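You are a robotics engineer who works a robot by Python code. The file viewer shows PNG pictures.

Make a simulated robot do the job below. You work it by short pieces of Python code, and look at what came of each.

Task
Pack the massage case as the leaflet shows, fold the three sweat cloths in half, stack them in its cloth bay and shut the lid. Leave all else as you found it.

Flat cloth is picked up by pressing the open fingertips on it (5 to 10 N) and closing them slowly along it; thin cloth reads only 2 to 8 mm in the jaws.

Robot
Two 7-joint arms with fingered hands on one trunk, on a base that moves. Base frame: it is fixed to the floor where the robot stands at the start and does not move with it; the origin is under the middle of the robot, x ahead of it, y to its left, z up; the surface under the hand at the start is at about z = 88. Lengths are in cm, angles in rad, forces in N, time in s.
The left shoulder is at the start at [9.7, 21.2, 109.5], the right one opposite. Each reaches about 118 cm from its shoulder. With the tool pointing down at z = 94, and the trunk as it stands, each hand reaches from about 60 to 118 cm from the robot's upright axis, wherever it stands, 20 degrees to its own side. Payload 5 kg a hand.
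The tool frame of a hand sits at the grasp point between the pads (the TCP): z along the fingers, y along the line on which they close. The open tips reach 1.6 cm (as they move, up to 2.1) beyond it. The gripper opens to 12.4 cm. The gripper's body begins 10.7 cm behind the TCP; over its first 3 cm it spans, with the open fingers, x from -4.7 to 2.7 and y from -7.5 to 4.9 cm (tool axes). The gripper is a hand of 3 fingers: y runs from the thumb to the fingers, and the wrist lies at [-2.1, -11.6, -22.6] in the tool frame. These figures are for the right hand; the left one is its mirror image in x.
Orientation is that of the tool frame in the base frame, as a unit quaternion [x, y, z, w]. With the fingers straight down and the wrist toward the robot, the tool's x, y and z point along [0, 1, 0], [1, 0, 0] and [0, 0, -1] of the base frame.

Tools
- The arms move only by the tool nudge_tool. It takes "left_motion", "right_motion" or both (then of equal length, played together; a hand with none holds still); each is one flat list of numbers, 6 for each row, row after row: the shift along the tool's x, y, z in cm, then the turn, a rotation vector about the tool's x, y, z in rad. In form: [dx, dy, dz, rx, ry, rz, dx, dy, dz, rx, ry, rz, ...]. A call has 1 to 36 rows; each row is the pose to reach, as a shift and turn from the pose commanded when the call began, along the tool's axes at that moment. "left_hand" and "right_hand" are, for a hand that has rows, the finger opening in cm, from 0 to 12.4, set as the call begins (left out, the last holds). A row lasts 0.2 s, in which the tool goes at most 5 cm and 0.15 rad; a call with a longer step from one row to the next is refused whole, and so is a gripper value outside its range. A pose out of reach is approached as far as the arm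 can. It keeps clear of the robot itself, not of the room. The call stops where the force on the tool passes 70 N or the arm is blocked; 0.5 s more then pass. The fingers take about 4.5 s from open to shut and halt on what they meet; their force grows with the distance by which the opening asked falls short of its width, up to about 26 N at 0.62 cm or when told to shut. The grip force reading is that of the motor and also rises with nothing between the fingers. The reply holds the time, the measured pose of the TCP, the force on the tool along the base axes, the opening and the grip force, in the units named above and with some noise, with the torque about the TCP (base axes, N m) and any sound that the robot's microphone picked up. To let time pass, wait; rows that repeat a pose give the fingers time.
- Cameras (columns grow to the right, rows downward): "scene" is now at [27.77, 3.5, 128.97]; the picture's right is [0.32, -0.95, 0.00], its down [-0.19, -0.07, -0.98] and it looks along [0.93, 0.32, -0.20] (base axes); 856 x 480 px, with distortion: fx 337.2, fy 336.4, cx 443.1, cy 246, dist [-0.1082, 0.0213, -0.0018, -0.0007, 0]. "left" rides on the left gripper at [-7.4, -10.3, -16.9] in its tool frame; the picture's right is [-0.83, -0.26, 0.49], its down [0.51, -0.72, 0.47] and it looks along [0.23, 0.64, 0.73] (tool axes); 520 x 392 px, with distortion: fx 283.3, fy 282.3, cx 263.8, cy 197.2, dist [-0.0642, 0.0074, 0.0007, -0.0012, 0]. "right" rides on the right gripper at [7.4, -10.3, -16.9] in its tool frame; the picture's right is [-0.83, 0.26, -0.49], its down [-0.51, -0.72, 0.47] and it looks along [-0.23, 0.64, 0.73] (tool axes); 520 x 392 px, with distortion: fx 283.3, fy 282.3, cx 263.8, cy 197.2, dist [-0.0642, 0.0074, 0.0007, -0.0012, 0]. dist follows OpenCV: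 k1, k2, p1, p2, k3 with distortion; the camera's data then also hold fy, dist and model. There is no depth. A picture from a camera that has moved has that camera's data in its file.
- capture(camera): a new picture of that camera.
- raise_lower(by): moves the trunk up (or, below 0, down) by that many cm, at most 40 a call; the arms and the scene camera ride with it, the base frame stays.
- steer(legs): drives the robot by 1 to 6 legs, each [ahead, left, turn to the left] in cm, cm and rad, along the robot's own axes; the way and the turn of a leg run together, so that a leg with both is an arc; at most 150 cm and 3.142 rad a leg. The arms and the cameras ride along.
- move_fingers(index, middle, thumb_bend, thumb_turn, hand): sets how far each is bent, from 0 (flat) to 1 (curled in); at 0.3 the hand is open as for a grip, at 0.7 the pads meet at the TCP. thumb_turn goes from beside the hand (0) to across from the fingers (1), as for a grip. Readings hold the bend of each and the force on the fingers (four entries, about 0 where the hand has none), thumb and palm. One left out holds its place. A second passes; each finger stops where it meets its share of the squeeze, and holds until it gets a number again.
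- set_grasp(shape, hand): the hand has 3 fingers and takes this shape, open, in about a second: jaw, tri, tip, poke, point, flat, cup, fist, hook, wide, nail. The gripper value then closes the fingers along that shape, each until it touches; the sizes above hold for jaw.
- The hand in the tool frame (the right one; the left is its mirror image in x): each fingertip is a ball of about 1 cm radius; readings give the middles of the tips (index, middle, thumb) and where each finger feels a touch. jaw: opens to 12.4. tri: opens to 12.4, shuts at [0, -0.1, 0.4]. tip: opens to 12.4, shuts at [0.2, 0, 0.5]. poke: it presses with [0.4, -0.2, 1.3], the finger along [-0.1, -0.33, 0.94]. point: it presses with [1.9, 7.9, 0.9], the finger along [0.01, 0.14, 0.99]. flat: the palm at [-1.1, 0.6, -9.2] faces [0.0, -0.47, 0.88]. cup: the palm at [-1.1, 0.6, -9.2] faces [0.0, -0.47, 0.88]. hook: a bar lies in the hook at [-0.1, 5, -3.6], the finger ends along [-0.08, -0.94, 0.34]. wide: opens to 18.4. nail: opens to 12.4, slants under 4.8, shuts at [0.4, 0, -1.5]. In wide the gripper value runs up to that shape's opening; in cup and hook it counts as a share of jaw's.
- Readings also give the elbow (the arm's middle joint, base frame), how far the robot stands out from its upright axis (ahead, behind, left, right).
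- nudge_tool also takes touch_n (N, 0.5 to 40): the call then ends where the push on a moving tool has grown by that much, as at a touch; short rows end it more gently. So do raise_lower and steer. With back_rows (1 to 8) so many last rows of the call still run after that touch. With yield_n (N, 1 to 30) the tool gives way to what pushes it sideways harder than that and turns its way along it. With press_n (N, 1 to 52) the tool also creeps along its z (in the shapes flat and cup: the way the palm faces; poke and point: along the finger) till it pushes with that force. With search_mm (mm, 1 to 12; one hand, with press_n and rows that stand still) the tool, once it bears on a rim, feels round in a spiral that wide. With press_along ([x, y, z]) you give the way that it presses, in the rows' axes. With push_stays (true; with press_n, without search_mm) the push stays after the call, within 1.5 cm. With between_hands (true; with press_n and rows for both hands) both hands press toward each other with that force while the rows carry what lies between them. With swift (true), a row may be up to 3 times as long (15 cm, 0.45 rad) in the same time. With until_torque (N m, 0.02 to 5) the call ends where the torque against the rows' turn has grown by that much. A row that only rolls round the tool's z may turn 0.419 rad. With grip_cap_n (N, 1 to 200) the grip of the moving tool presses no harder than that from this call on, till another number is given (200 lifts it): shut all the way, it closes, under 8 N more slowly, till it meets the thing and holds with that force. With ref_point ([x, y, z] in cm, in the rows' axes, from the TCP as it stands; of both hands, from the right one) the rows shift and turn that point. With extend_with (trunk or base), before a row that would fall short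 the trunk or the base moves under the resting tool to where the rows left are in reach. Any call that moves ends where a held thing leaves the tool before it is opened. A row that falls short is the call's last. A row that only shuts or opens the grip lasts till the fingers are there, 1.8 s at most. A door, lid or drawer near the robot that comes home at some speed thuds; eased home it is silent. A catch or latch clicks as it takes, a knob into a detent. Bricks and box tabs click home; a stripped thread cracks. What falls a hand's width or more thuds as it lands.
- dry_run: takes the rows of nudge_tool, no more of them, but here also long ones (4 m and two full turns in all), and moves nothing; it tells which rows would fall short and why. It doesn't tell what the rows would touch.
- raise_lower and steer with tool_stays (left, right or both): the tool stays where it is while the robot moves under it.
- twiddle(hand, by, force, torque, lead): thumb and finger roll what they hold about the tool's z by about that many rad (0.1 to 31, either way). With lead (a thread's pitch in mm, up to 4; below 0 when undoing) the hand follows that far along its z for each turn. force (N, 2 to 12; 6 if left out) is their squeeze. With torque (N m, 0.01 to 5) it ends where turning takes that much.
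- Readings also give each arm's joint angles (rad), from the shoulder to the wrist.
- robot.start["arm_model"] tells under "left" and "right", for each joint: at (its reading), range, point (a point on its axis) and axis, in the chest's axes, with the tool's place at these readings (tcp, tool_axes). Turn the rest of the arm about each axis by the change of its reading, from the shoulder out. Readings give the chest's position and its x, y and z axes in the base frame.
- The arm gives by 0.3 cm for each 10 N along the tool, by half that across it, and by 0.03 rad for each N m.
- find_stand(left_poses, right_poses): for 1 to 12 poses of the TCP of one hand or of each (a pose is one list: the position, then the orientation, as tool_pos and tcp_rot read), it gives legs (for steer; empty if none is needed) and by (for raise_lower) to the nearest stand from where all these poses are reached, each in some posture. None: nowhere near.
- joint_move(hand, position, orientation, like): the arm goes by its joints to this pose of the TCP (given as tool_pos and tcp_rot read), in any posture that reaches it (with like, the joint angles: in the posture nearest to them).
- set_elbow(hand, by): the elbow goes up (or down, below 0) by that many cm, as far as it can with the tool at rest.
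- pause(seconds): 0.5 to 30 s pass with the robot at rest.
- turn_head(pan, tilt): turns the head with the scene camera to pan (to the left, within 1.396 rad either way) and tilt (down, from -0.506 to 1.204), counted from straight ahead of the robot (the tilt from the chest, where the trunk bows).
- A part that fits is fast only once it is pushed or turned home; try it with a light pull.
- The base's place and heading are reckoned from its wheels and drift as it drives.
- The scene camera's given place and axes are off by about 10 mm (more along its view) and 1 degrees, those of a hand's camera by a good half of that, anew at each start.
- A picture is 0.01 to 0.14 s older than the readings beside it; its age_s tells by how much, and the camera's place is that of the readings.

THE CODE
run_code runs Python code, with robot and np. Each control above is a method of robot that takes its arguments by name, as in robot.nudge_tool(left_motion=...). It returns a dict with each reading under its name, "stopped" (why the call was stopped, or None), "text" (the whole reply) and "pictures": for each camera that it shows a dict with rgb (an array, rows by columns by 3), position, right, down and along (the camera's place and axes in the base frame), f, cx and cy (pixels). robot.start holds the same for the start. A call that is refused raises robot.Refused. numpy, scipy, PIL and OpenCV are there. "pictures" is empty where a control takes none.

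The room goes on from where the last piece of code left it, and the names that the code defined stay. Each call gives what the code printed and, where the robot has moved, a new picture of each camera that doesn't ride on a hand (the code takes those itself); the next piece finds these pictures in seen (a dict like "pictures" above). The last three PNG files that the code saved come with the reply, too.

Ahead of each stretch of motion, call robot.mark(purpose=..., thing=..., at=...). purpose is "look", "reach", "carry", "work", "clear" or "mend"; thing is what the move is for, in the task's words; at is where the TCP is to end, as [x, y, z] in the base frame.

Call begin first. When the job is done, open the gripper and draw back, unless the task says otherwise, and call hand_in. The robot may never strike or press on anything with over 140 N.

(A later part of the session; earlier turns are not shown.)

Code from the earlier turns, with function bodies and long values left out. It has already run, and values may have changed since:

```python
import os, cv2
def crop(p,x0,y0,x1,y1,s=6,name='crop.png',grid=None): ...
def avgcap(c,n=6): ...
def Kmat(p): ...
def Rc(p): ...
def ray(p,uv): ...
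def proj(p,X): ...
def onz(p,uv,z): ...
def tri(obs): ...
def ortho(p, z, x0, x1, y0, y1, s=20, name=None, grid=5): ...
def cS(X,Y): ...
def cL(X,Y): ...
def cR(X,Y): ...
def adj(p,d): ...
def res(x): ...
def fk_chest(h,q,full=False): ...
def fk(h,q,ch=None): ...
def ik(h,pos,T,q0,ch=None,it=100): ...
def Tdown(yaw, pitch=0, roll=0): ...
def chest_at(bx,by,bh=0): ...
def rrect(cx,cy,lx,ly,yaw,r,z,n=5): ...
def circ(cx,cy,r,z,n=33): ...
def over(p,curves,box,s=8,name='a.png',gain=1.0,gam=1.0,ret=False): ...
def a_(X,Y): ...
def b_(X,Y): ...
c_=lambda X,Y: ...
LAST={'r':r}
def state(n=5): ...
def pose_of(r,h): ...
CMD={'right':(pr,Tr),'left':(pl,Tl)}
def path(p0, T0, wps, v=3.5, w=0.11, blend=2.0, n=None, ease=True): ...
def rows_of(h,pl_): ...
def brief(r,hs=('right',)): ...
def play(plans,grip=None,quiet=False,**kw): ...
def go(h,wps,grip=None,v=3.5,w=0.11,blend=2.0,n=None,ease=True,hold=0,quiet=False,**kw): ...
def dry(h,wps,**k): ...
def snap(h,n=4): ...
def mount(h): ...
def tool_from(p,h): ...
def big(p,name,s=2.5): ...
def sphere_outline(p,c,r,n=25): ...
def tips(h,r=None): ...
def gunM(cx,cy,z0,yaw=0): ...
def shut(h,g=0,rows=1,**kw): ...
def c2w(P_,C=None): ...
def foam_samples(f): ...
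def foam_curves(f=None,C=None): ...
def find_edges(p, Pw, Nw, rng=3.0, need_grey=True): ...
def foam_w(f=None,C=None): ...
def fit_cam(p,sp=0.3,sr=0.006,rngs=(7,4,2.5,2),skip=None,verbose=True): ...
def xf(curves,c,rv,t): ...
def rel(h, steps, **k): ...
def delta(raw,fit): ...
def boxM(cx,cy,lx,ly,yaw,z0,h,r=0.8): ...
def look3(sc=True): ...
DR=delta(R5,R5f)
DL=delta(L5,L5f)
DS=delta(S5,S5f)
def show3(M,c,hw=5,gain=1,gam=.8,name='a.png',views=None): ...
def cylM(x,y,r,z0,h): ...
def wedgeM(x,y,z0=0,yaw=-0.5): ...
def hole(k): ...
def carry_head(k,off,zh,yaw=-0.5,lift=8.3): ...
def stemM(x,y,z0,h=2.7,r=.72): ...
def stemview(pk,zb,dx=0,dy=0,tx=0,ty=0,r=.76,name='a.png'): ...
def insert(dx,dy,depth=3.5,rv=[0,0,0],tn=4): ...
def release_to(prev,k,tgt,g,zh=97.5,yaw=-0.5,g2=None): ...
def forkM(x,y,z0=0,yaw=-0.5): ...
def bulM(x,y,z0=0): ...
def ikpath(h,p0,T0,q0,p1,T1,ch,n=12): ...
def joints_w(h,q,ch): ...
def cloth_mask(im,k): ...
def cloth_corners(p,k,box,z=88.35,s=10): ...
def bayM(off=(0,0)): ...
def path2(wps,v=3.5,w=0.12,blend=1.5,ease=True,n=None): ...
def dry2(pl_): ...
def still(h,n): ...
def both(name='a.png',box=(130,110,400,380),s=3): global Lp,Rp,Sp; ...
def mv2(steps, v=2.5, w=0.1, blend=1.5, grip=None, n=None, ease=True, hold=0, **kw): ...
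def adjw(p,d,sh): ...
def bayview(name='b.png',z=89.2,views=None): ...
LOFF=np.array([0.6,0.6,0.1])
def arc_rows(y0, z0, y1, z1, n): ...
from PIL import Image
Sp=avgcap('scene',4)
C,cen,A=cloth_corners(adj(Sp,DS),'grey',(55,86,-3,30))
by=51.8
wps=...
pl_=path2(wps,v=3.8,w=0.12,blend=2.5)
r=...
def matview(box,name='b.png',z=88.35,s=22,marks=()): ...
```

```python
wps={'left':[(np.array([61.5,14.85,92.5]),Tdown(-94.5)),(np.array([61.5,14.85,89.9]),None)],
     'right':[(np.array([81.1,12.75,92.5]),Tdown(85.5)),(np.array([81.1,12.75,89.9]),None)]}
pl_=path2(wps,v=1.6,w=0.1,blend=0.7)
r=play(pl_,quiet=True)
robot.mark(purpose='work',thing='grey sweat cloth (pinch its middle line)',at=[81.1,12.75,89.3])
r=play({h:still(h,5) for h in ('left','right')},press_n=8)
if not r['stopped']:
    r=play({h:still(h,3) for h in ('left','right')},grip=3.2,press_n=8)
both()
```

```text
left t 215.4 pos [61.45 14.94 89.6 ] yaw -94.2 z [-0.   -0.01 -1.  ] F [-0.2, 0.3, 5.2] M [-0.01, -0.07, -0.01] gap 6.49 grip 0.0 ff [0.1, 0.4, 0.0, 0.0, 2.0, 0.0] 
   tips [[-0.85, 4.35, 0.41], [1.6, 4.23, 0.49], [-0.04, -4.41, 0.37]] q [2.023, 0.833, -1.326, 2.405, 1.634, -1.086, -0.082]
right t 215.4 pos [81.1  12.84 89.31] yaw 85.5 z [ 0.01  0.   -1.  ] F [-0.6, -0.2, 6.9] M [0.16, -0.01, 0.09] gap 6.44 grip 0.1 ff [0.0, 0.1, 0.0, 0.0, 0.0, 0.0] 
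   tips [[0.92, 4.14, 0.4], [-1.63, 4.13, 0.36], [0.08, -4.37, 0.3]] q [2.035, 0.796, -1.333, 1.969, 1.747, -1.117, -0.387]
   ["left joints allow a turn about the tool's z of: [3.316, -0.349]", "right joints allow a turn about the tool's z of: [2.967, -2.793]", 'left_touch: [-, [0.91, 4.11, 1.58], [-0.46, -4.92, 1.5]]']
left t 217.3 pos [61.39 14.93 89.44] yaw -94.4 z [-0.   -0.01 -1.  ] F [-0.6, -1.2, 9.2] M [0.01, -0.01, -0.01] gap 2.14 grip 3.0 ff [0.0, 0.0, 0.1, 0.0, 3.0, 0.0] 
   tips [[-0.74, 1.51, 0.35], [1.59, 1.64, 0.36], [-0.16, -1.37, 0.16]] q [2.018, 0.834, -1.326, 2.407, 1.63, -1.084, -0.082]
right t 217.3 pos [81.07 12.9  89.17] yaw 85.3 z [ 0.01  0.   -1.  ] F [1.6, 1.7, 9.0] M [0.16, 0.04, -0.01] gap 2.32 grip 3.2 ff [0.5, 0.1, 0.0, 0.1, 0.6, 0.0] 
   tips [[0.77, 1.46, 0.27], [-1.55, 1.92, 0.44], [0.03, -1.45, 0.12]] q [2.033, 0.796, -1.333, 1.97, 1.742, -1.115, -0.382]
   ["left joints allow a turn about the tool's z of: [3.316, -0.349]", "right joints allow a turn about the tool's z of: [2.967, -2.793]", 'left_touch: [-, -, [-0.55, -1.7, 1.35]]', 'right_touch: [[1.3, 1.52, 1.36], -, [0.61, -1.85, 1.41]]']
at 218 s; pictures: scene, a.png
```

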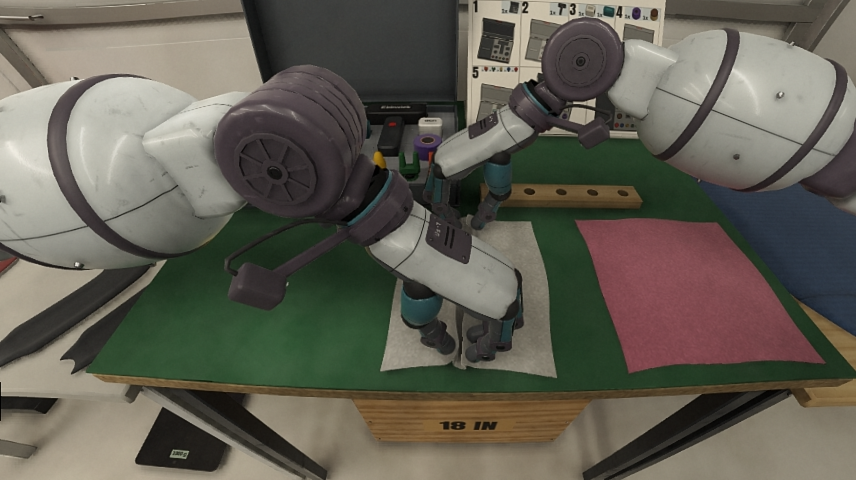

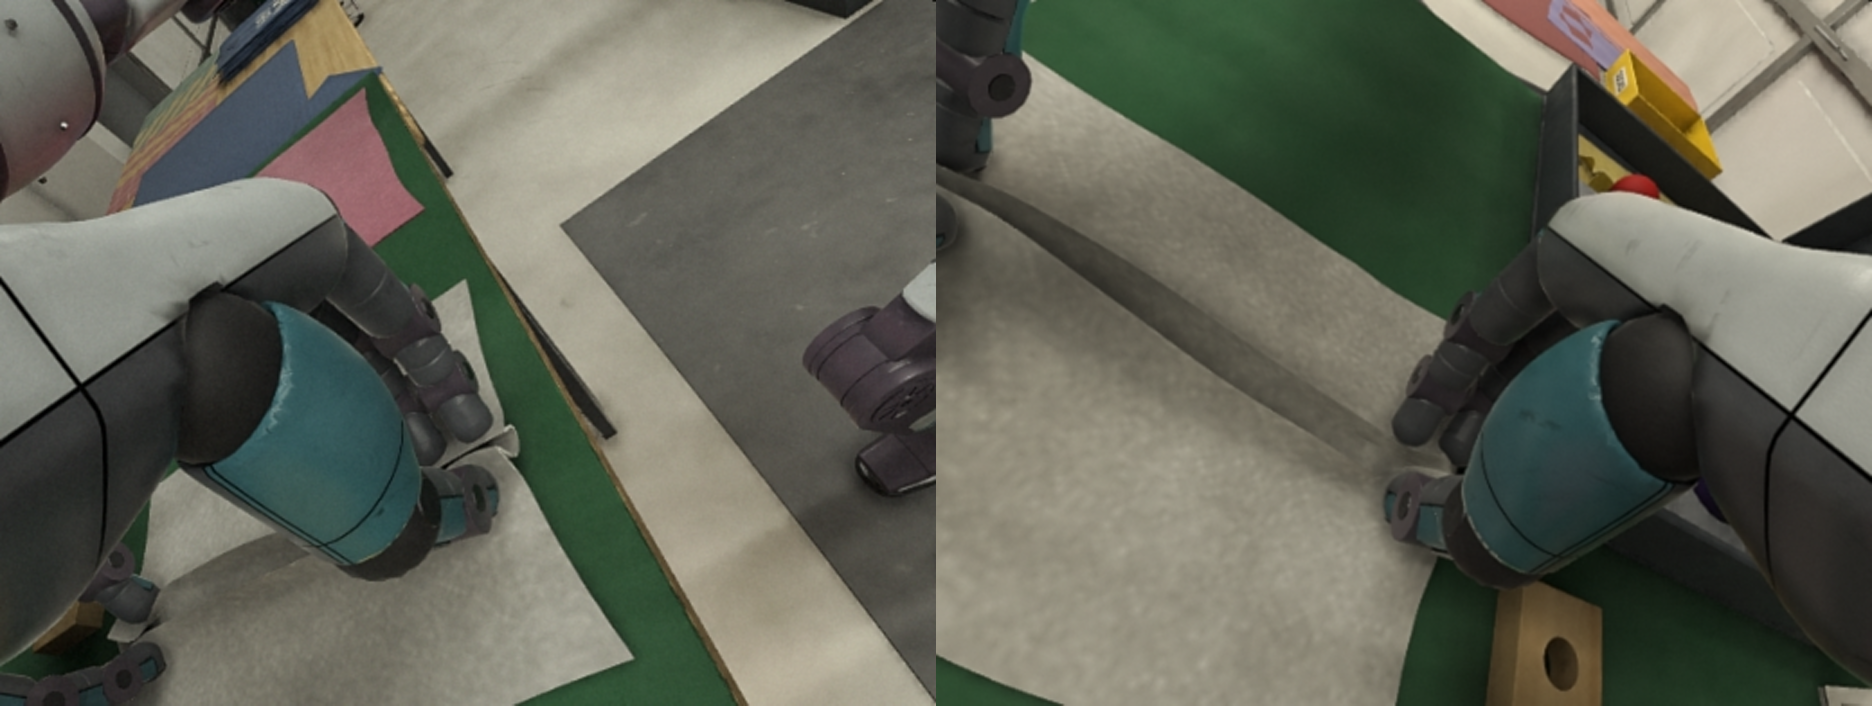

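```python
matview((55,86,-2,28),marks=[(83.7,24.4),(82.2,-0.5),(56.9,1.3),(58.6,26.3)],s=21,name='b.png')
r=play({h:still(h,3) for h in ('left','right')},grip=0,press_n=5)
both(name='a.png')
matview((55,86,-2,28),marks=[(83.7,24.4),(82.2,-0.5),(56.9,1.3),(58.6,26.3)],s=21,name='c.png')
```

```text
left t 219.0 pos [61.43 14.89 89.53] yaw -94.4 z [-0.   -0.01 -1.  ] F [0.3, -3.6, 5.6] M [-0.09, 0.02, 0.02] gap 1.06 grip 20.2 ff [0.5, 0.1, 0.1, 0.1, 0.1, 0.1] 
   tips [[-0.81, 1.19, 0.37], [1.45, 1.04, 0.43], [0.1, -1.05, 0.12]] q [2.019, 0.833, -1.325, 2.407, 1.632, -1.086, -0.082]
right t 219.0 pos [81.08 12.86 89.31] yaw 85.3 z [ 0.  0. -1.] F [1.9, 1.3, 7.1] M [0.2, 0.13, 0.02] gap 0.71 grip 20.4 ff [0.0, 0.0, 0.1, 0.0, 0.1, 0.0] 
   tips [[0.9, 1.17, 0.41], [-1.44, 0.87, 0.37], [0.19, -0.84, 0.22]] q [2.035, 0.794, -1.332, 1.969, 1.744, -1.119, -0.382]
   ["left joints allow a turn about the tool's z of: [3.316, -0.349]", "right joints allow a turn about the tool's z of: [2.967, -2.793]", 'left_touch: [[-1.31, 1.18, 1.5], -, -]']
at 219 s; pictures: scene, b.png, a.png, c.png
```

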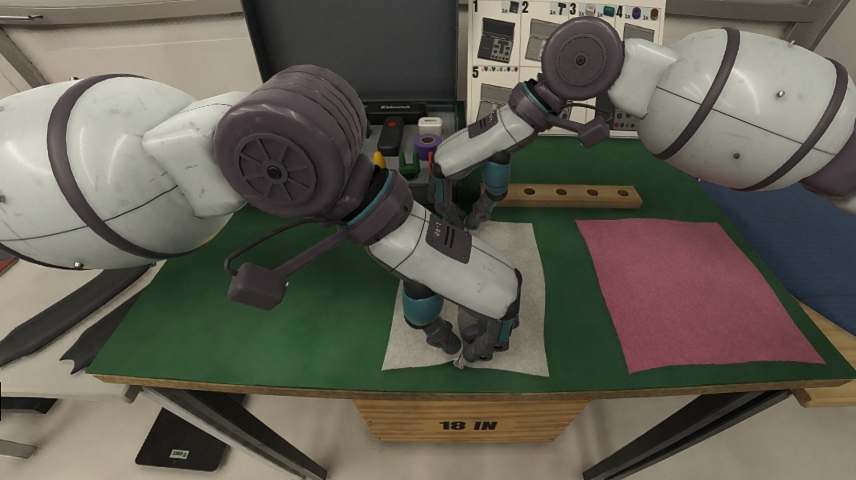

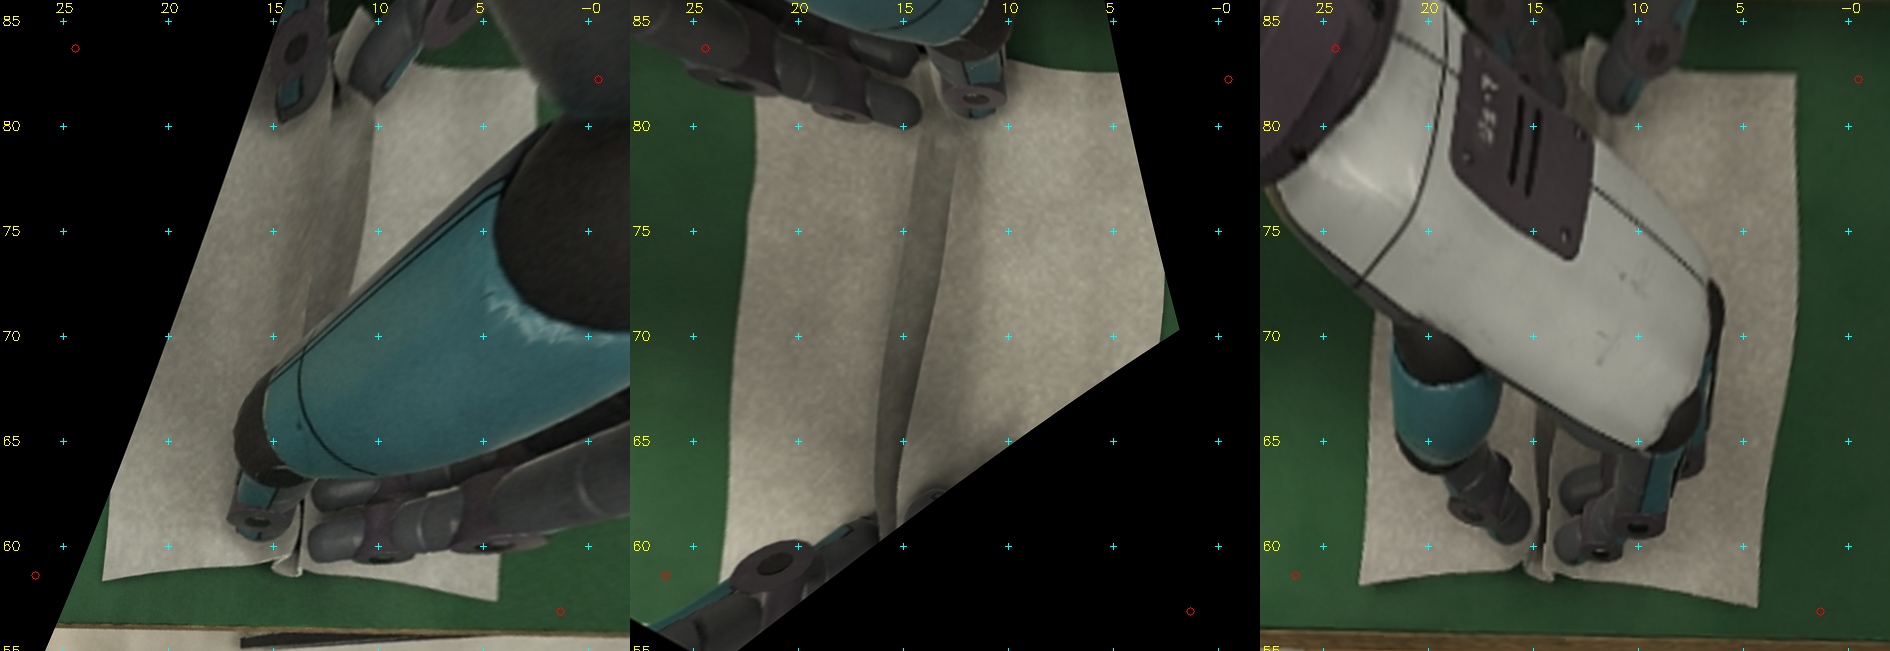

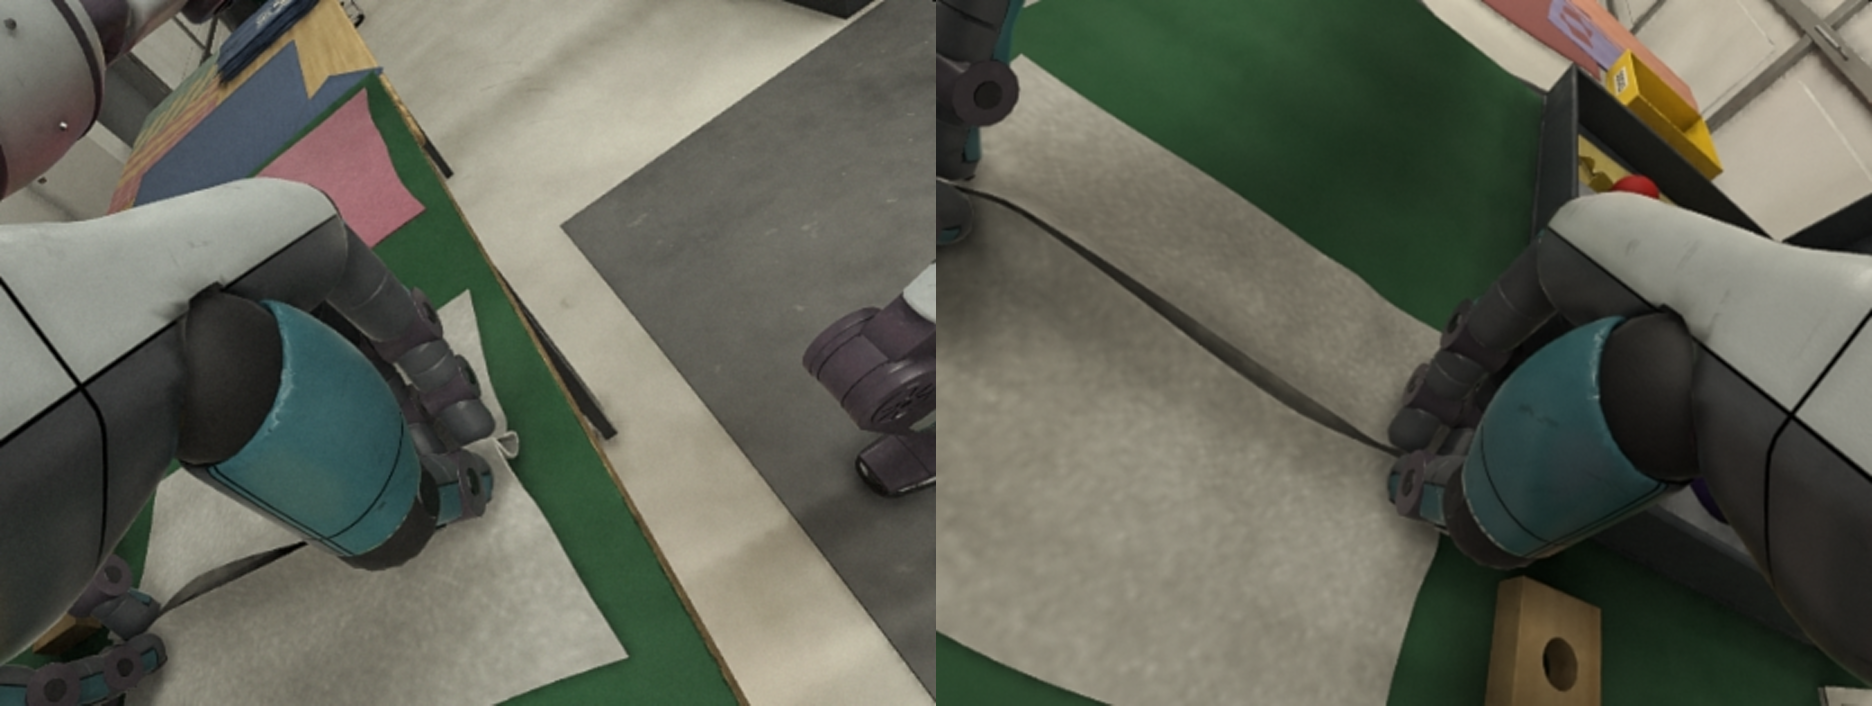

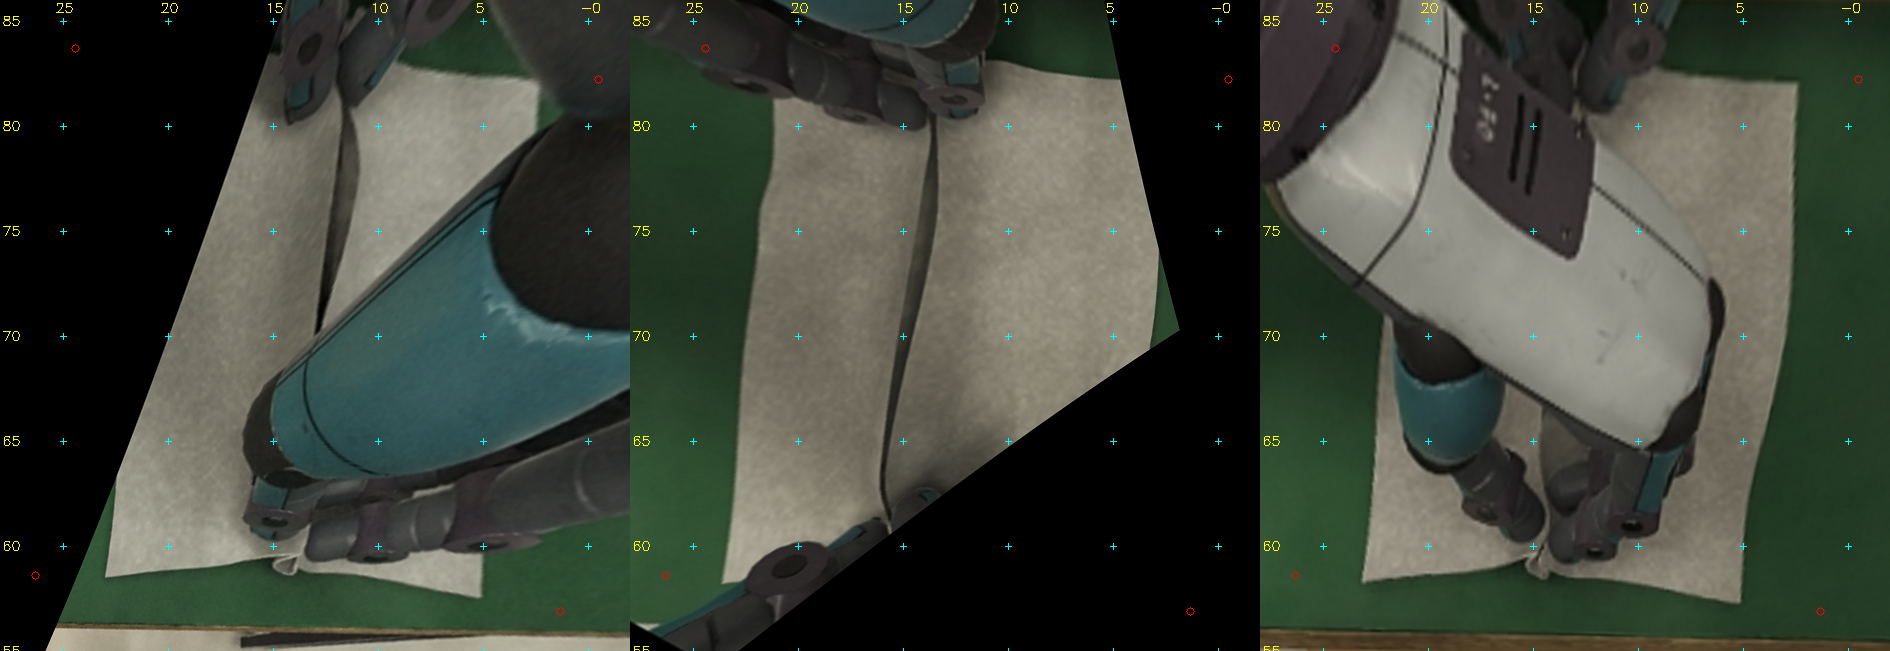

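```python
La=avgcap('left',8); Ra=avgcap('right',8); Sa=avgcap('scene',8)
def cz(p,box,s):
    im=p['rgb'][box[1]:box[3],box[0]:box[2]]
    im=np.clip(255*1.15*(im/255.)**.8,0,255).astype(np.uint8)
    return cv2.resize(im,None,fx=s,fy=s,interpolation=cv2.INTER_LANCZOS4)
Image.fromarray(np.hstack([cz(La,(230,205,310,285),10),cz(Sa,(420,310,500,390),10)])).save('a.png')
Image.fromarray(np.hstack([cz(La,(30,270,190,390),6),cz(Ra,(130,170,290,290),6)])).save('b.png')
```

```text
at 219 s; pictures: a.png, b.png
```

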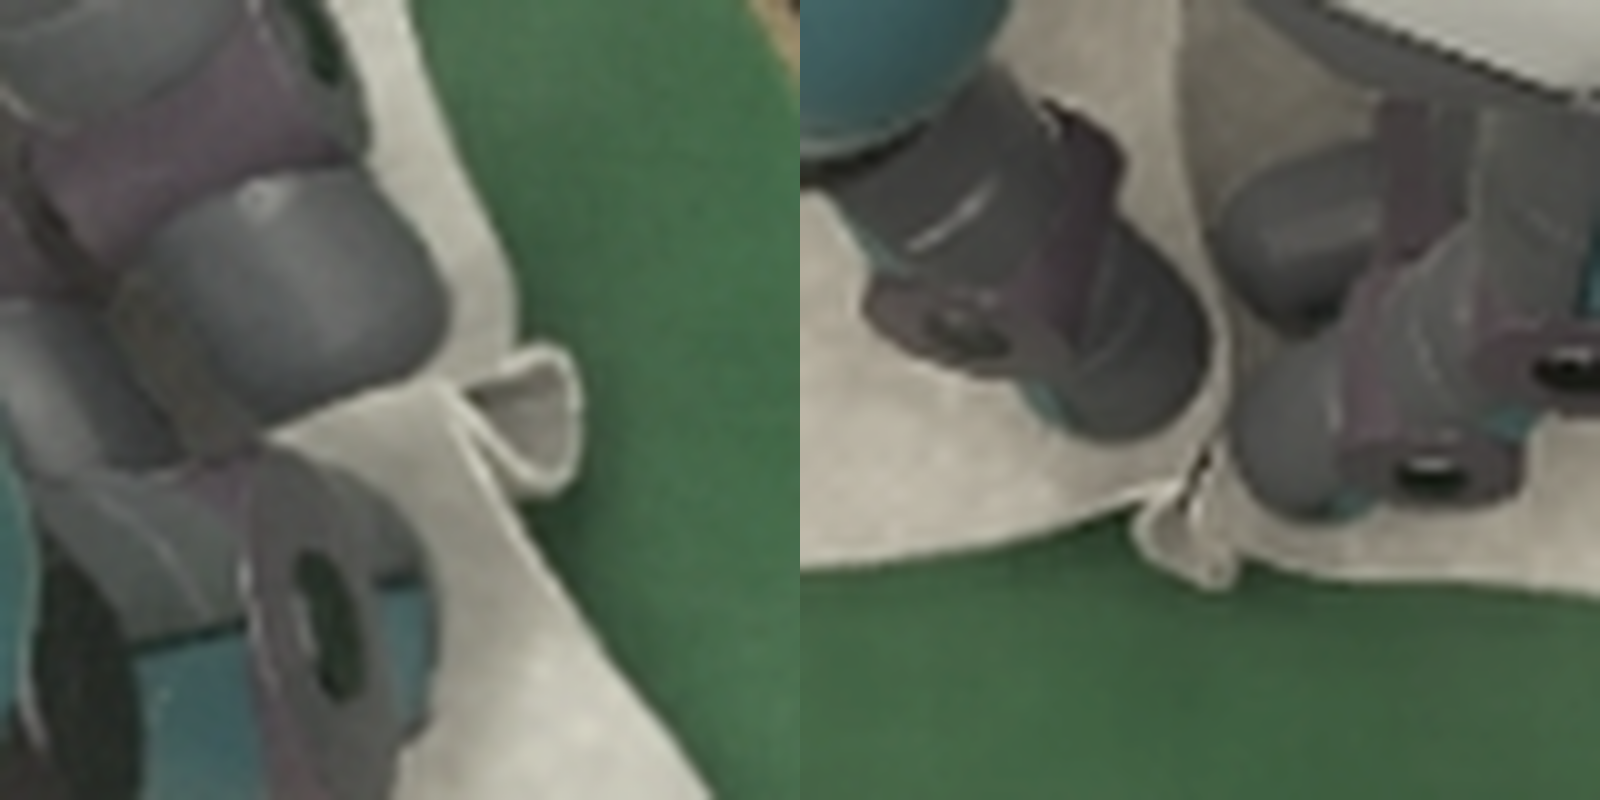

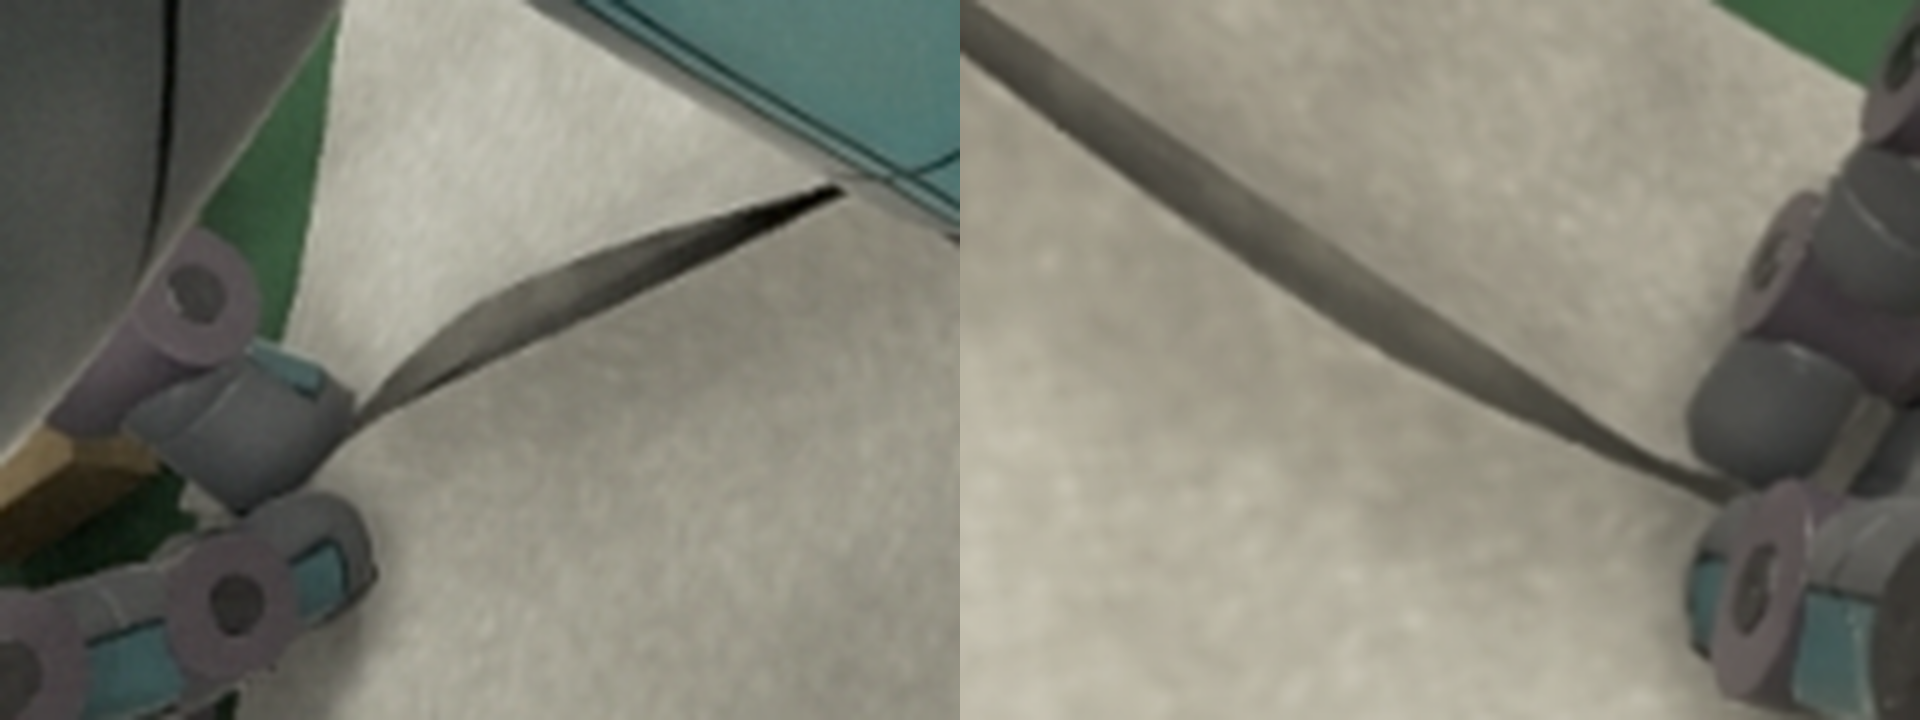

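```python
robot.mark(purpose='mend',thing='grey sweat cloth (draw the pleat out of the pinch)',at=[81.1,12.85,89.3])
r=play({h:still(h,4) for h in ('left','right')},grip=4.8,press_n=7)
both(name='a.png')
matview((55,86,-2,28),marks=[(83.7,24.4),(82.2,-0.5),(56.9,1.3),(58.6,26.3)],s=21,name='c.png')
```

```text
left t 222.0 pos [61.43 14.91 89.6 ] yaw -94.2 z [-0. -0. -1.] F [-0.9, -2.0, 5.2] M [0.11, -0.01, 0.01] gap 3.27 grip 1.0 ff [0.2, 0.0, 0.0, 0.0, 2.4, 0.1] 
   tips [[-0.8, 2.82, 0.49], [1.49, 2.87, 0.47], [-0.12, -1.82, 0.32]] q [2.021, 0.831, -1.325, 2.405, 1.634, -1.089, -0.079]
right t 222.0 pos [81.08 12.87 89.36] yaw 85.5 z [ 0.01  0.01 -1.  ] F [0.5, 1.6, 6.9] M [0.2, 0.04, 0.07] gap 3.22 grip 0.6 ff [0.0, 0.1, 0.1, 0.0, 0.1, 0.0] 
   tips [[0.77, 2.64, 0.53], [-1.59, 2.85, 0.43], [-0.08, -2.2, 0.31]] q [2.033, 0.796, -1.332, 1.969, 1.745, -1.119, -0.386]
   ["left joints allow a turn about the tool's z of: [3.316, -0.349]", "right joints allow a turn about the tool's z of: [2.967, -2.793]", 'left_touch: [-, -, [-0.56, -2.36, 1.64]]']
at 222 s; pictures: scene, a.png, c.png
```

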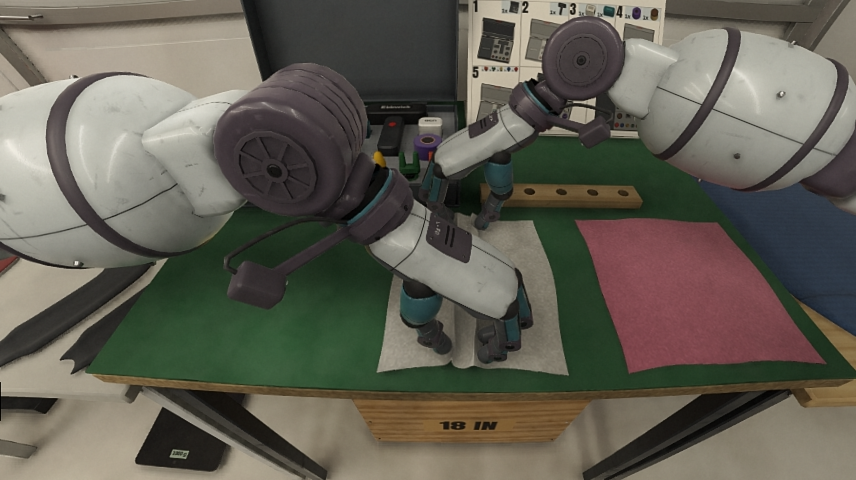

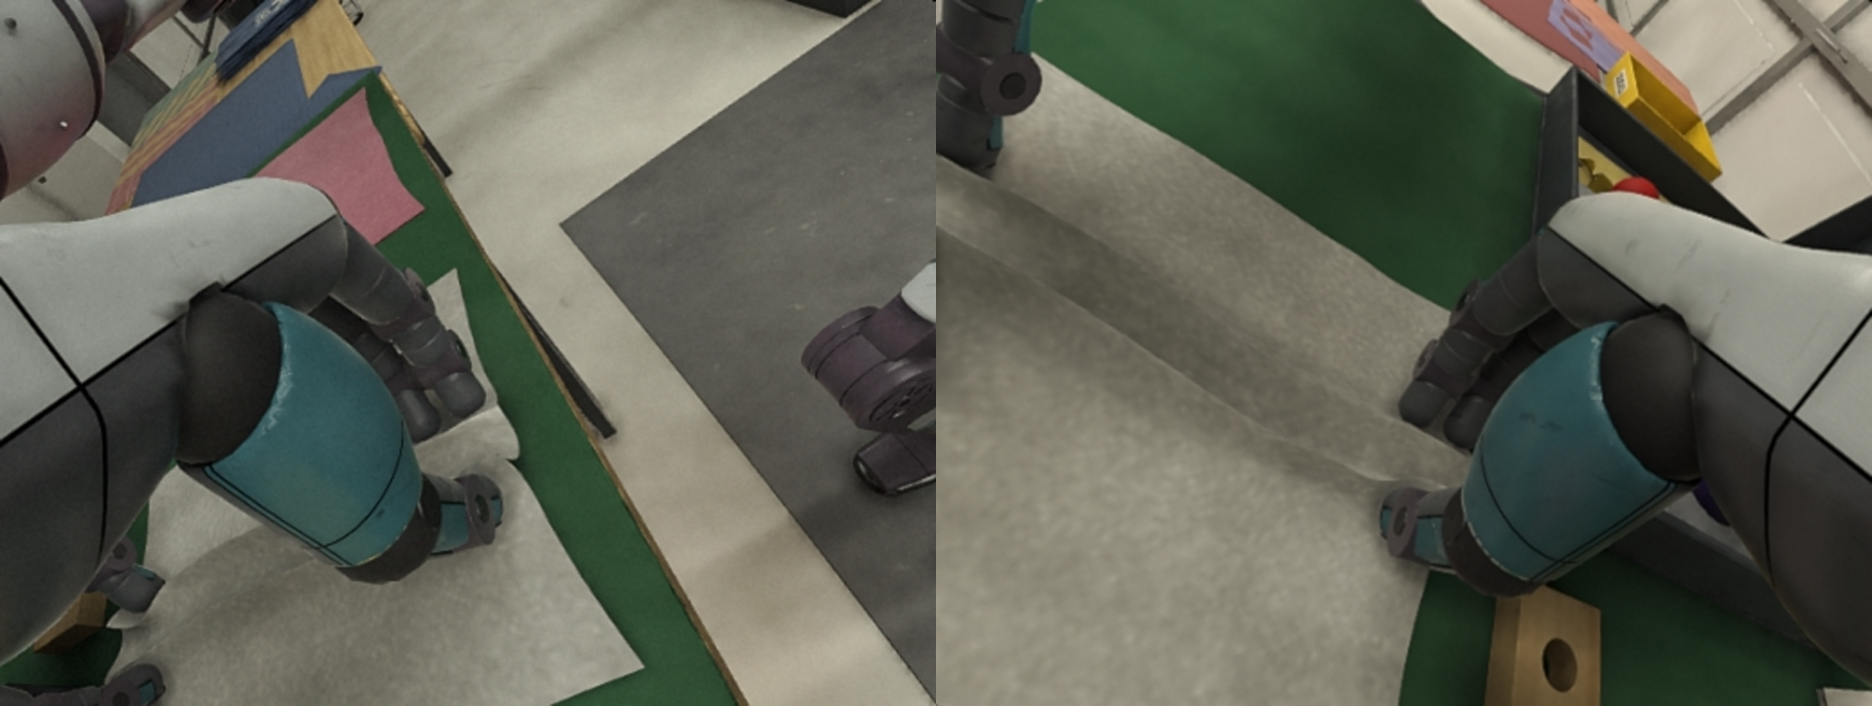

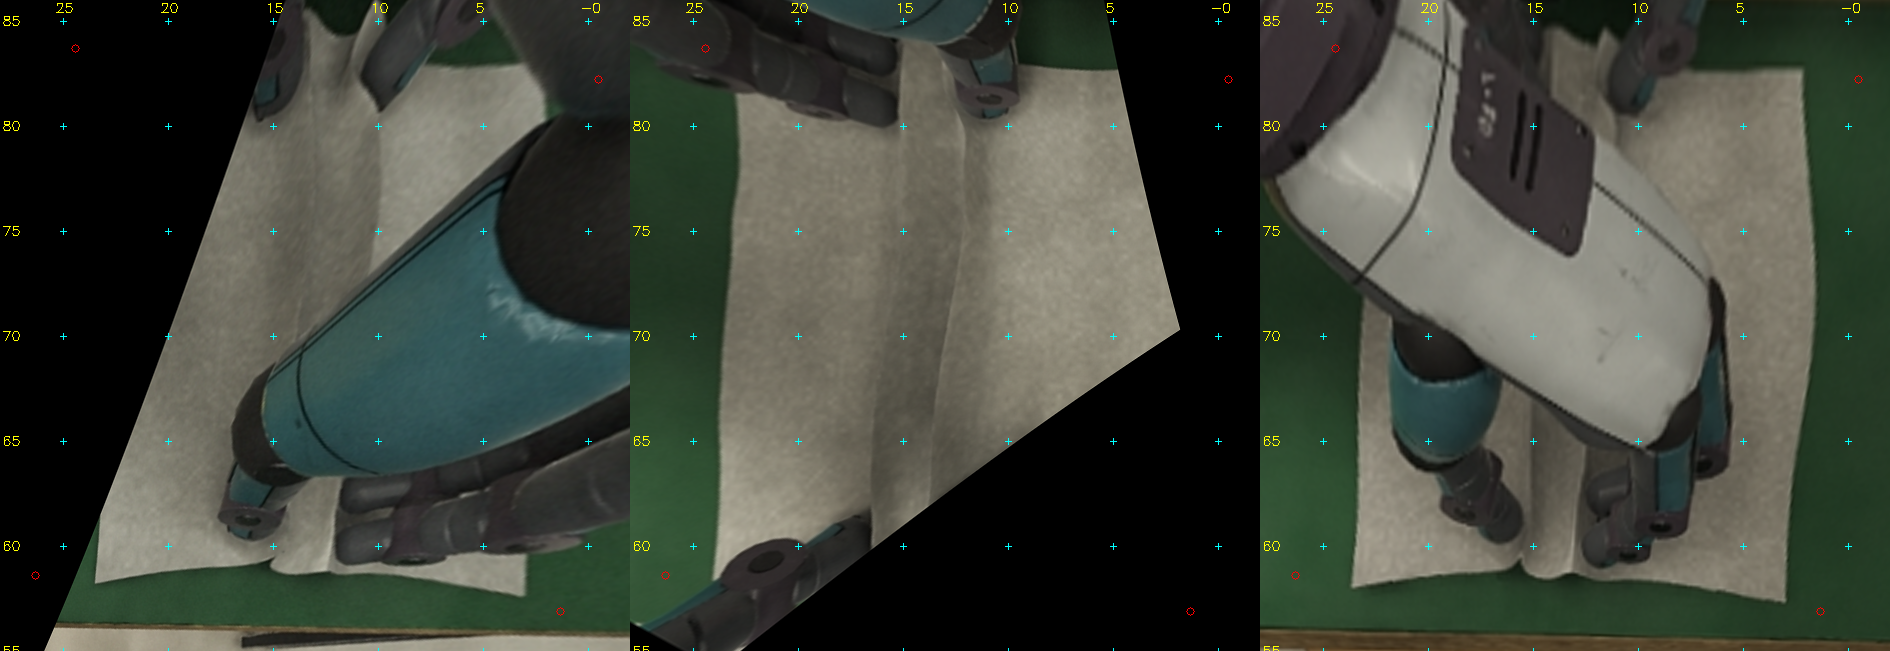

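```python
def slide(dy,n,hold=2,hs=('left','right')):
    u=np.array([np.sin(np.radians(4.5)),np.cos(np.radians(4.5)),0])
    return {h:[(CMD[h][0]+u*dy*min(1,(k+1)/n),CMD[h][1]) for k in range(n+hold)] for h in hs}
r=play(slide(1.0,4,2),grip=6.9,press_n=6)
both(name='a.png')
matview((55,86,-2,28),marks=[(83.7,24.4),(82.2,-0.5),(56.9,1.3),(58.6,26.3)],s=21,name='c.png')
```

```text
left t 223.7 pos [61.52 15.91 89.55] yaw -94.4 z [-0. -0. -1.] F [-0.8, -1.9, 3.3] M [-0.09, 0.02, -0.03] gap 4.81 grip 5.9 ff [1.3, 0.1, 0.1, 0.0, 0.0, 0.0] 
   tips [[-0.79, 2.86, 0.42], [1.63, 3.67, 0.35], [-0.06, -2.58, 0.19]] q [2.014, 0.859, -1.316, 2.41, 1.649, -1.089, -0.106]
right t 223.7 pos [81.23 13.6  89.27] yaw 85.3 z [ 0.01 -0.01 -1.  ] F [0.4, -2.1, 5.4] M [0.09, 0.07, 0.04] gap 5.17 grip 6.1 ff [0.0, 0.0, 0.0, 0.1, 0.1, 0.1] 
   tips [[0.9, 2.7, 0.28], [-1.6, 3.89, 0.43], [-0.01, -3.12, 0.22]] q [2.039, 0.775, -1.335, 1.963, 1.731, -1.126, -0.365]
   ["left joints allow a turn about the tool's z of: [3.316, -0.349]", "right joints allow a turn about the tool's z of: [2.967, -2.793]", 'left_touch: [[-1.29, 3.09, 1.51], -, -]']
at 224 s; pictures: scene, a.png, c.png
```

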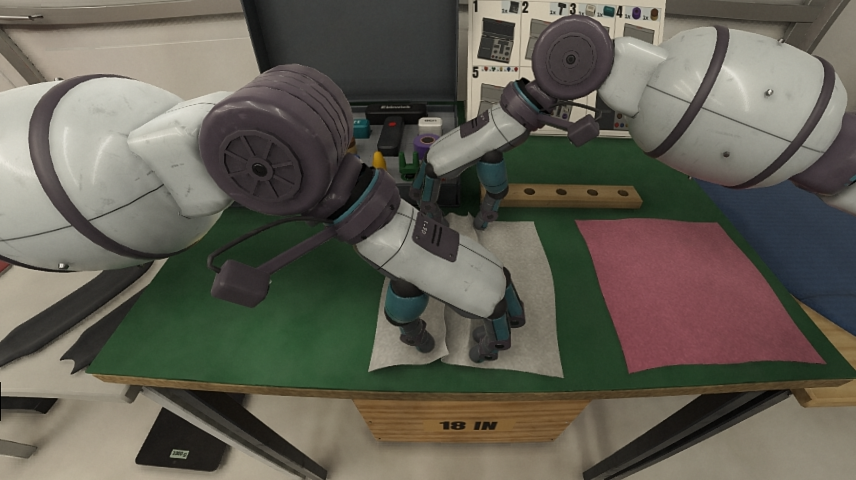

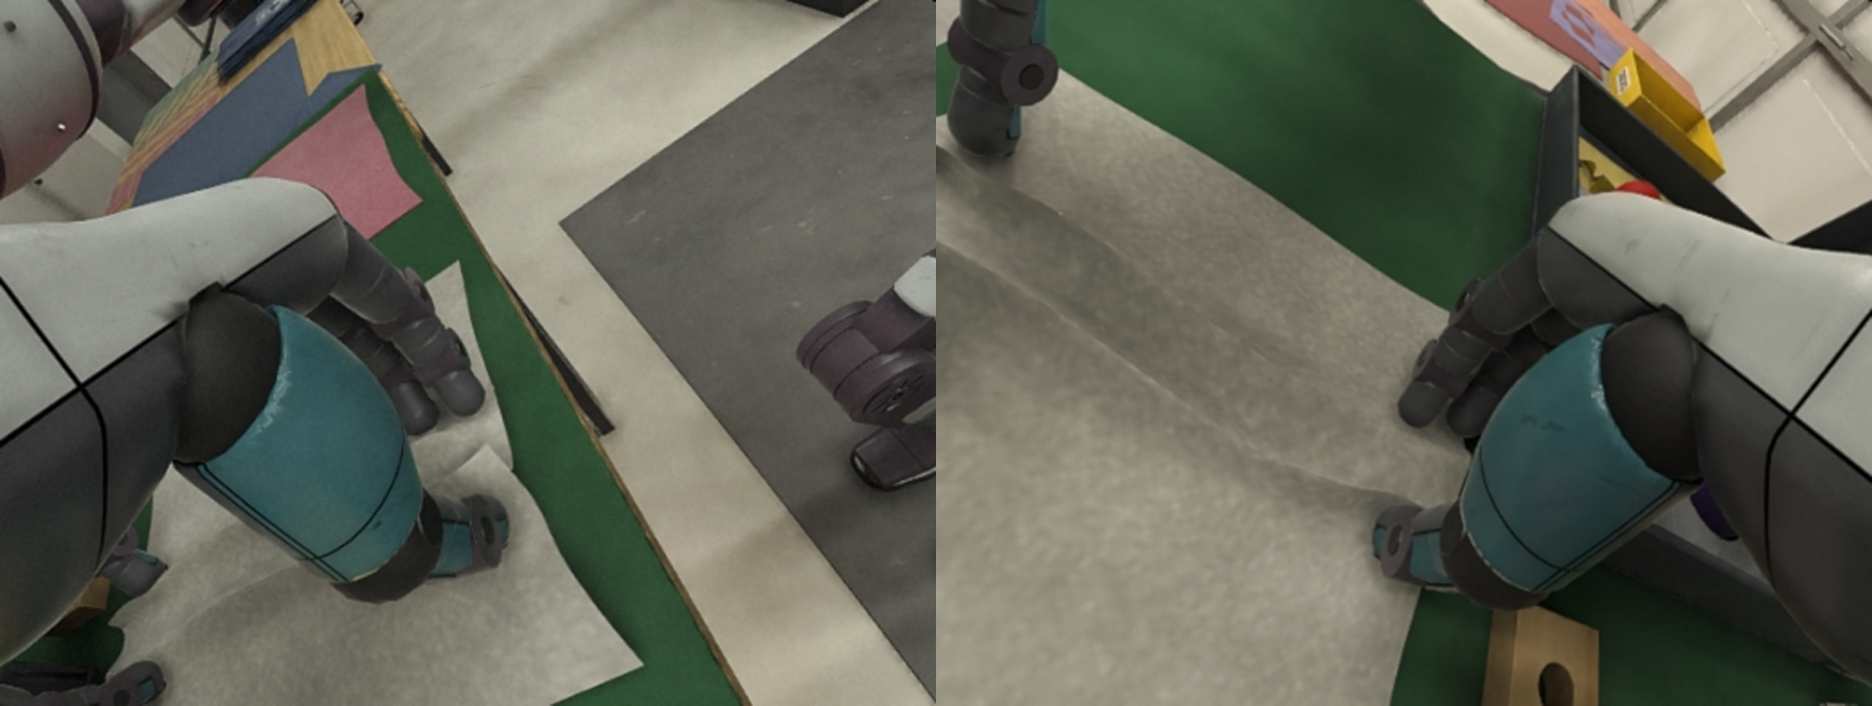

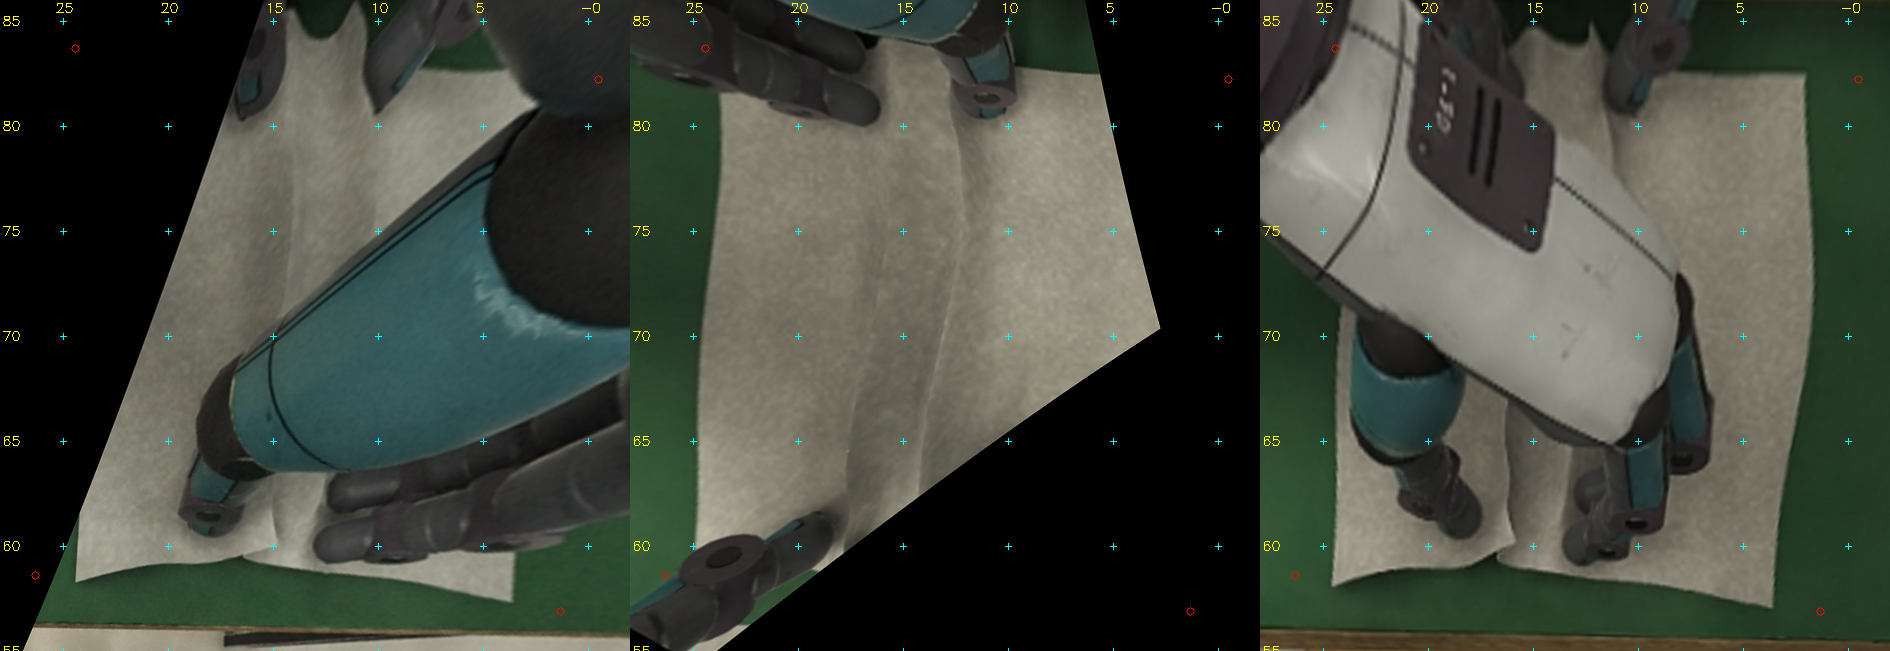

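```python
La=avgcap('left',8); Ra=avgcap('right',8); Sa=avgcap('scene',8)
Image.fromarray(np.hstack([cz(La,(220,200,320,300),9),cz(Sa,(400,300,500,400),9)])).save('a.png')
Image.fromarray(np.hstack([cz(La,(20,272,170,392),6),cz(Sa,(410,180,520,260),9)])).save('b.png')
```

```text
at 224 s; pictures: a.png, b.png
```

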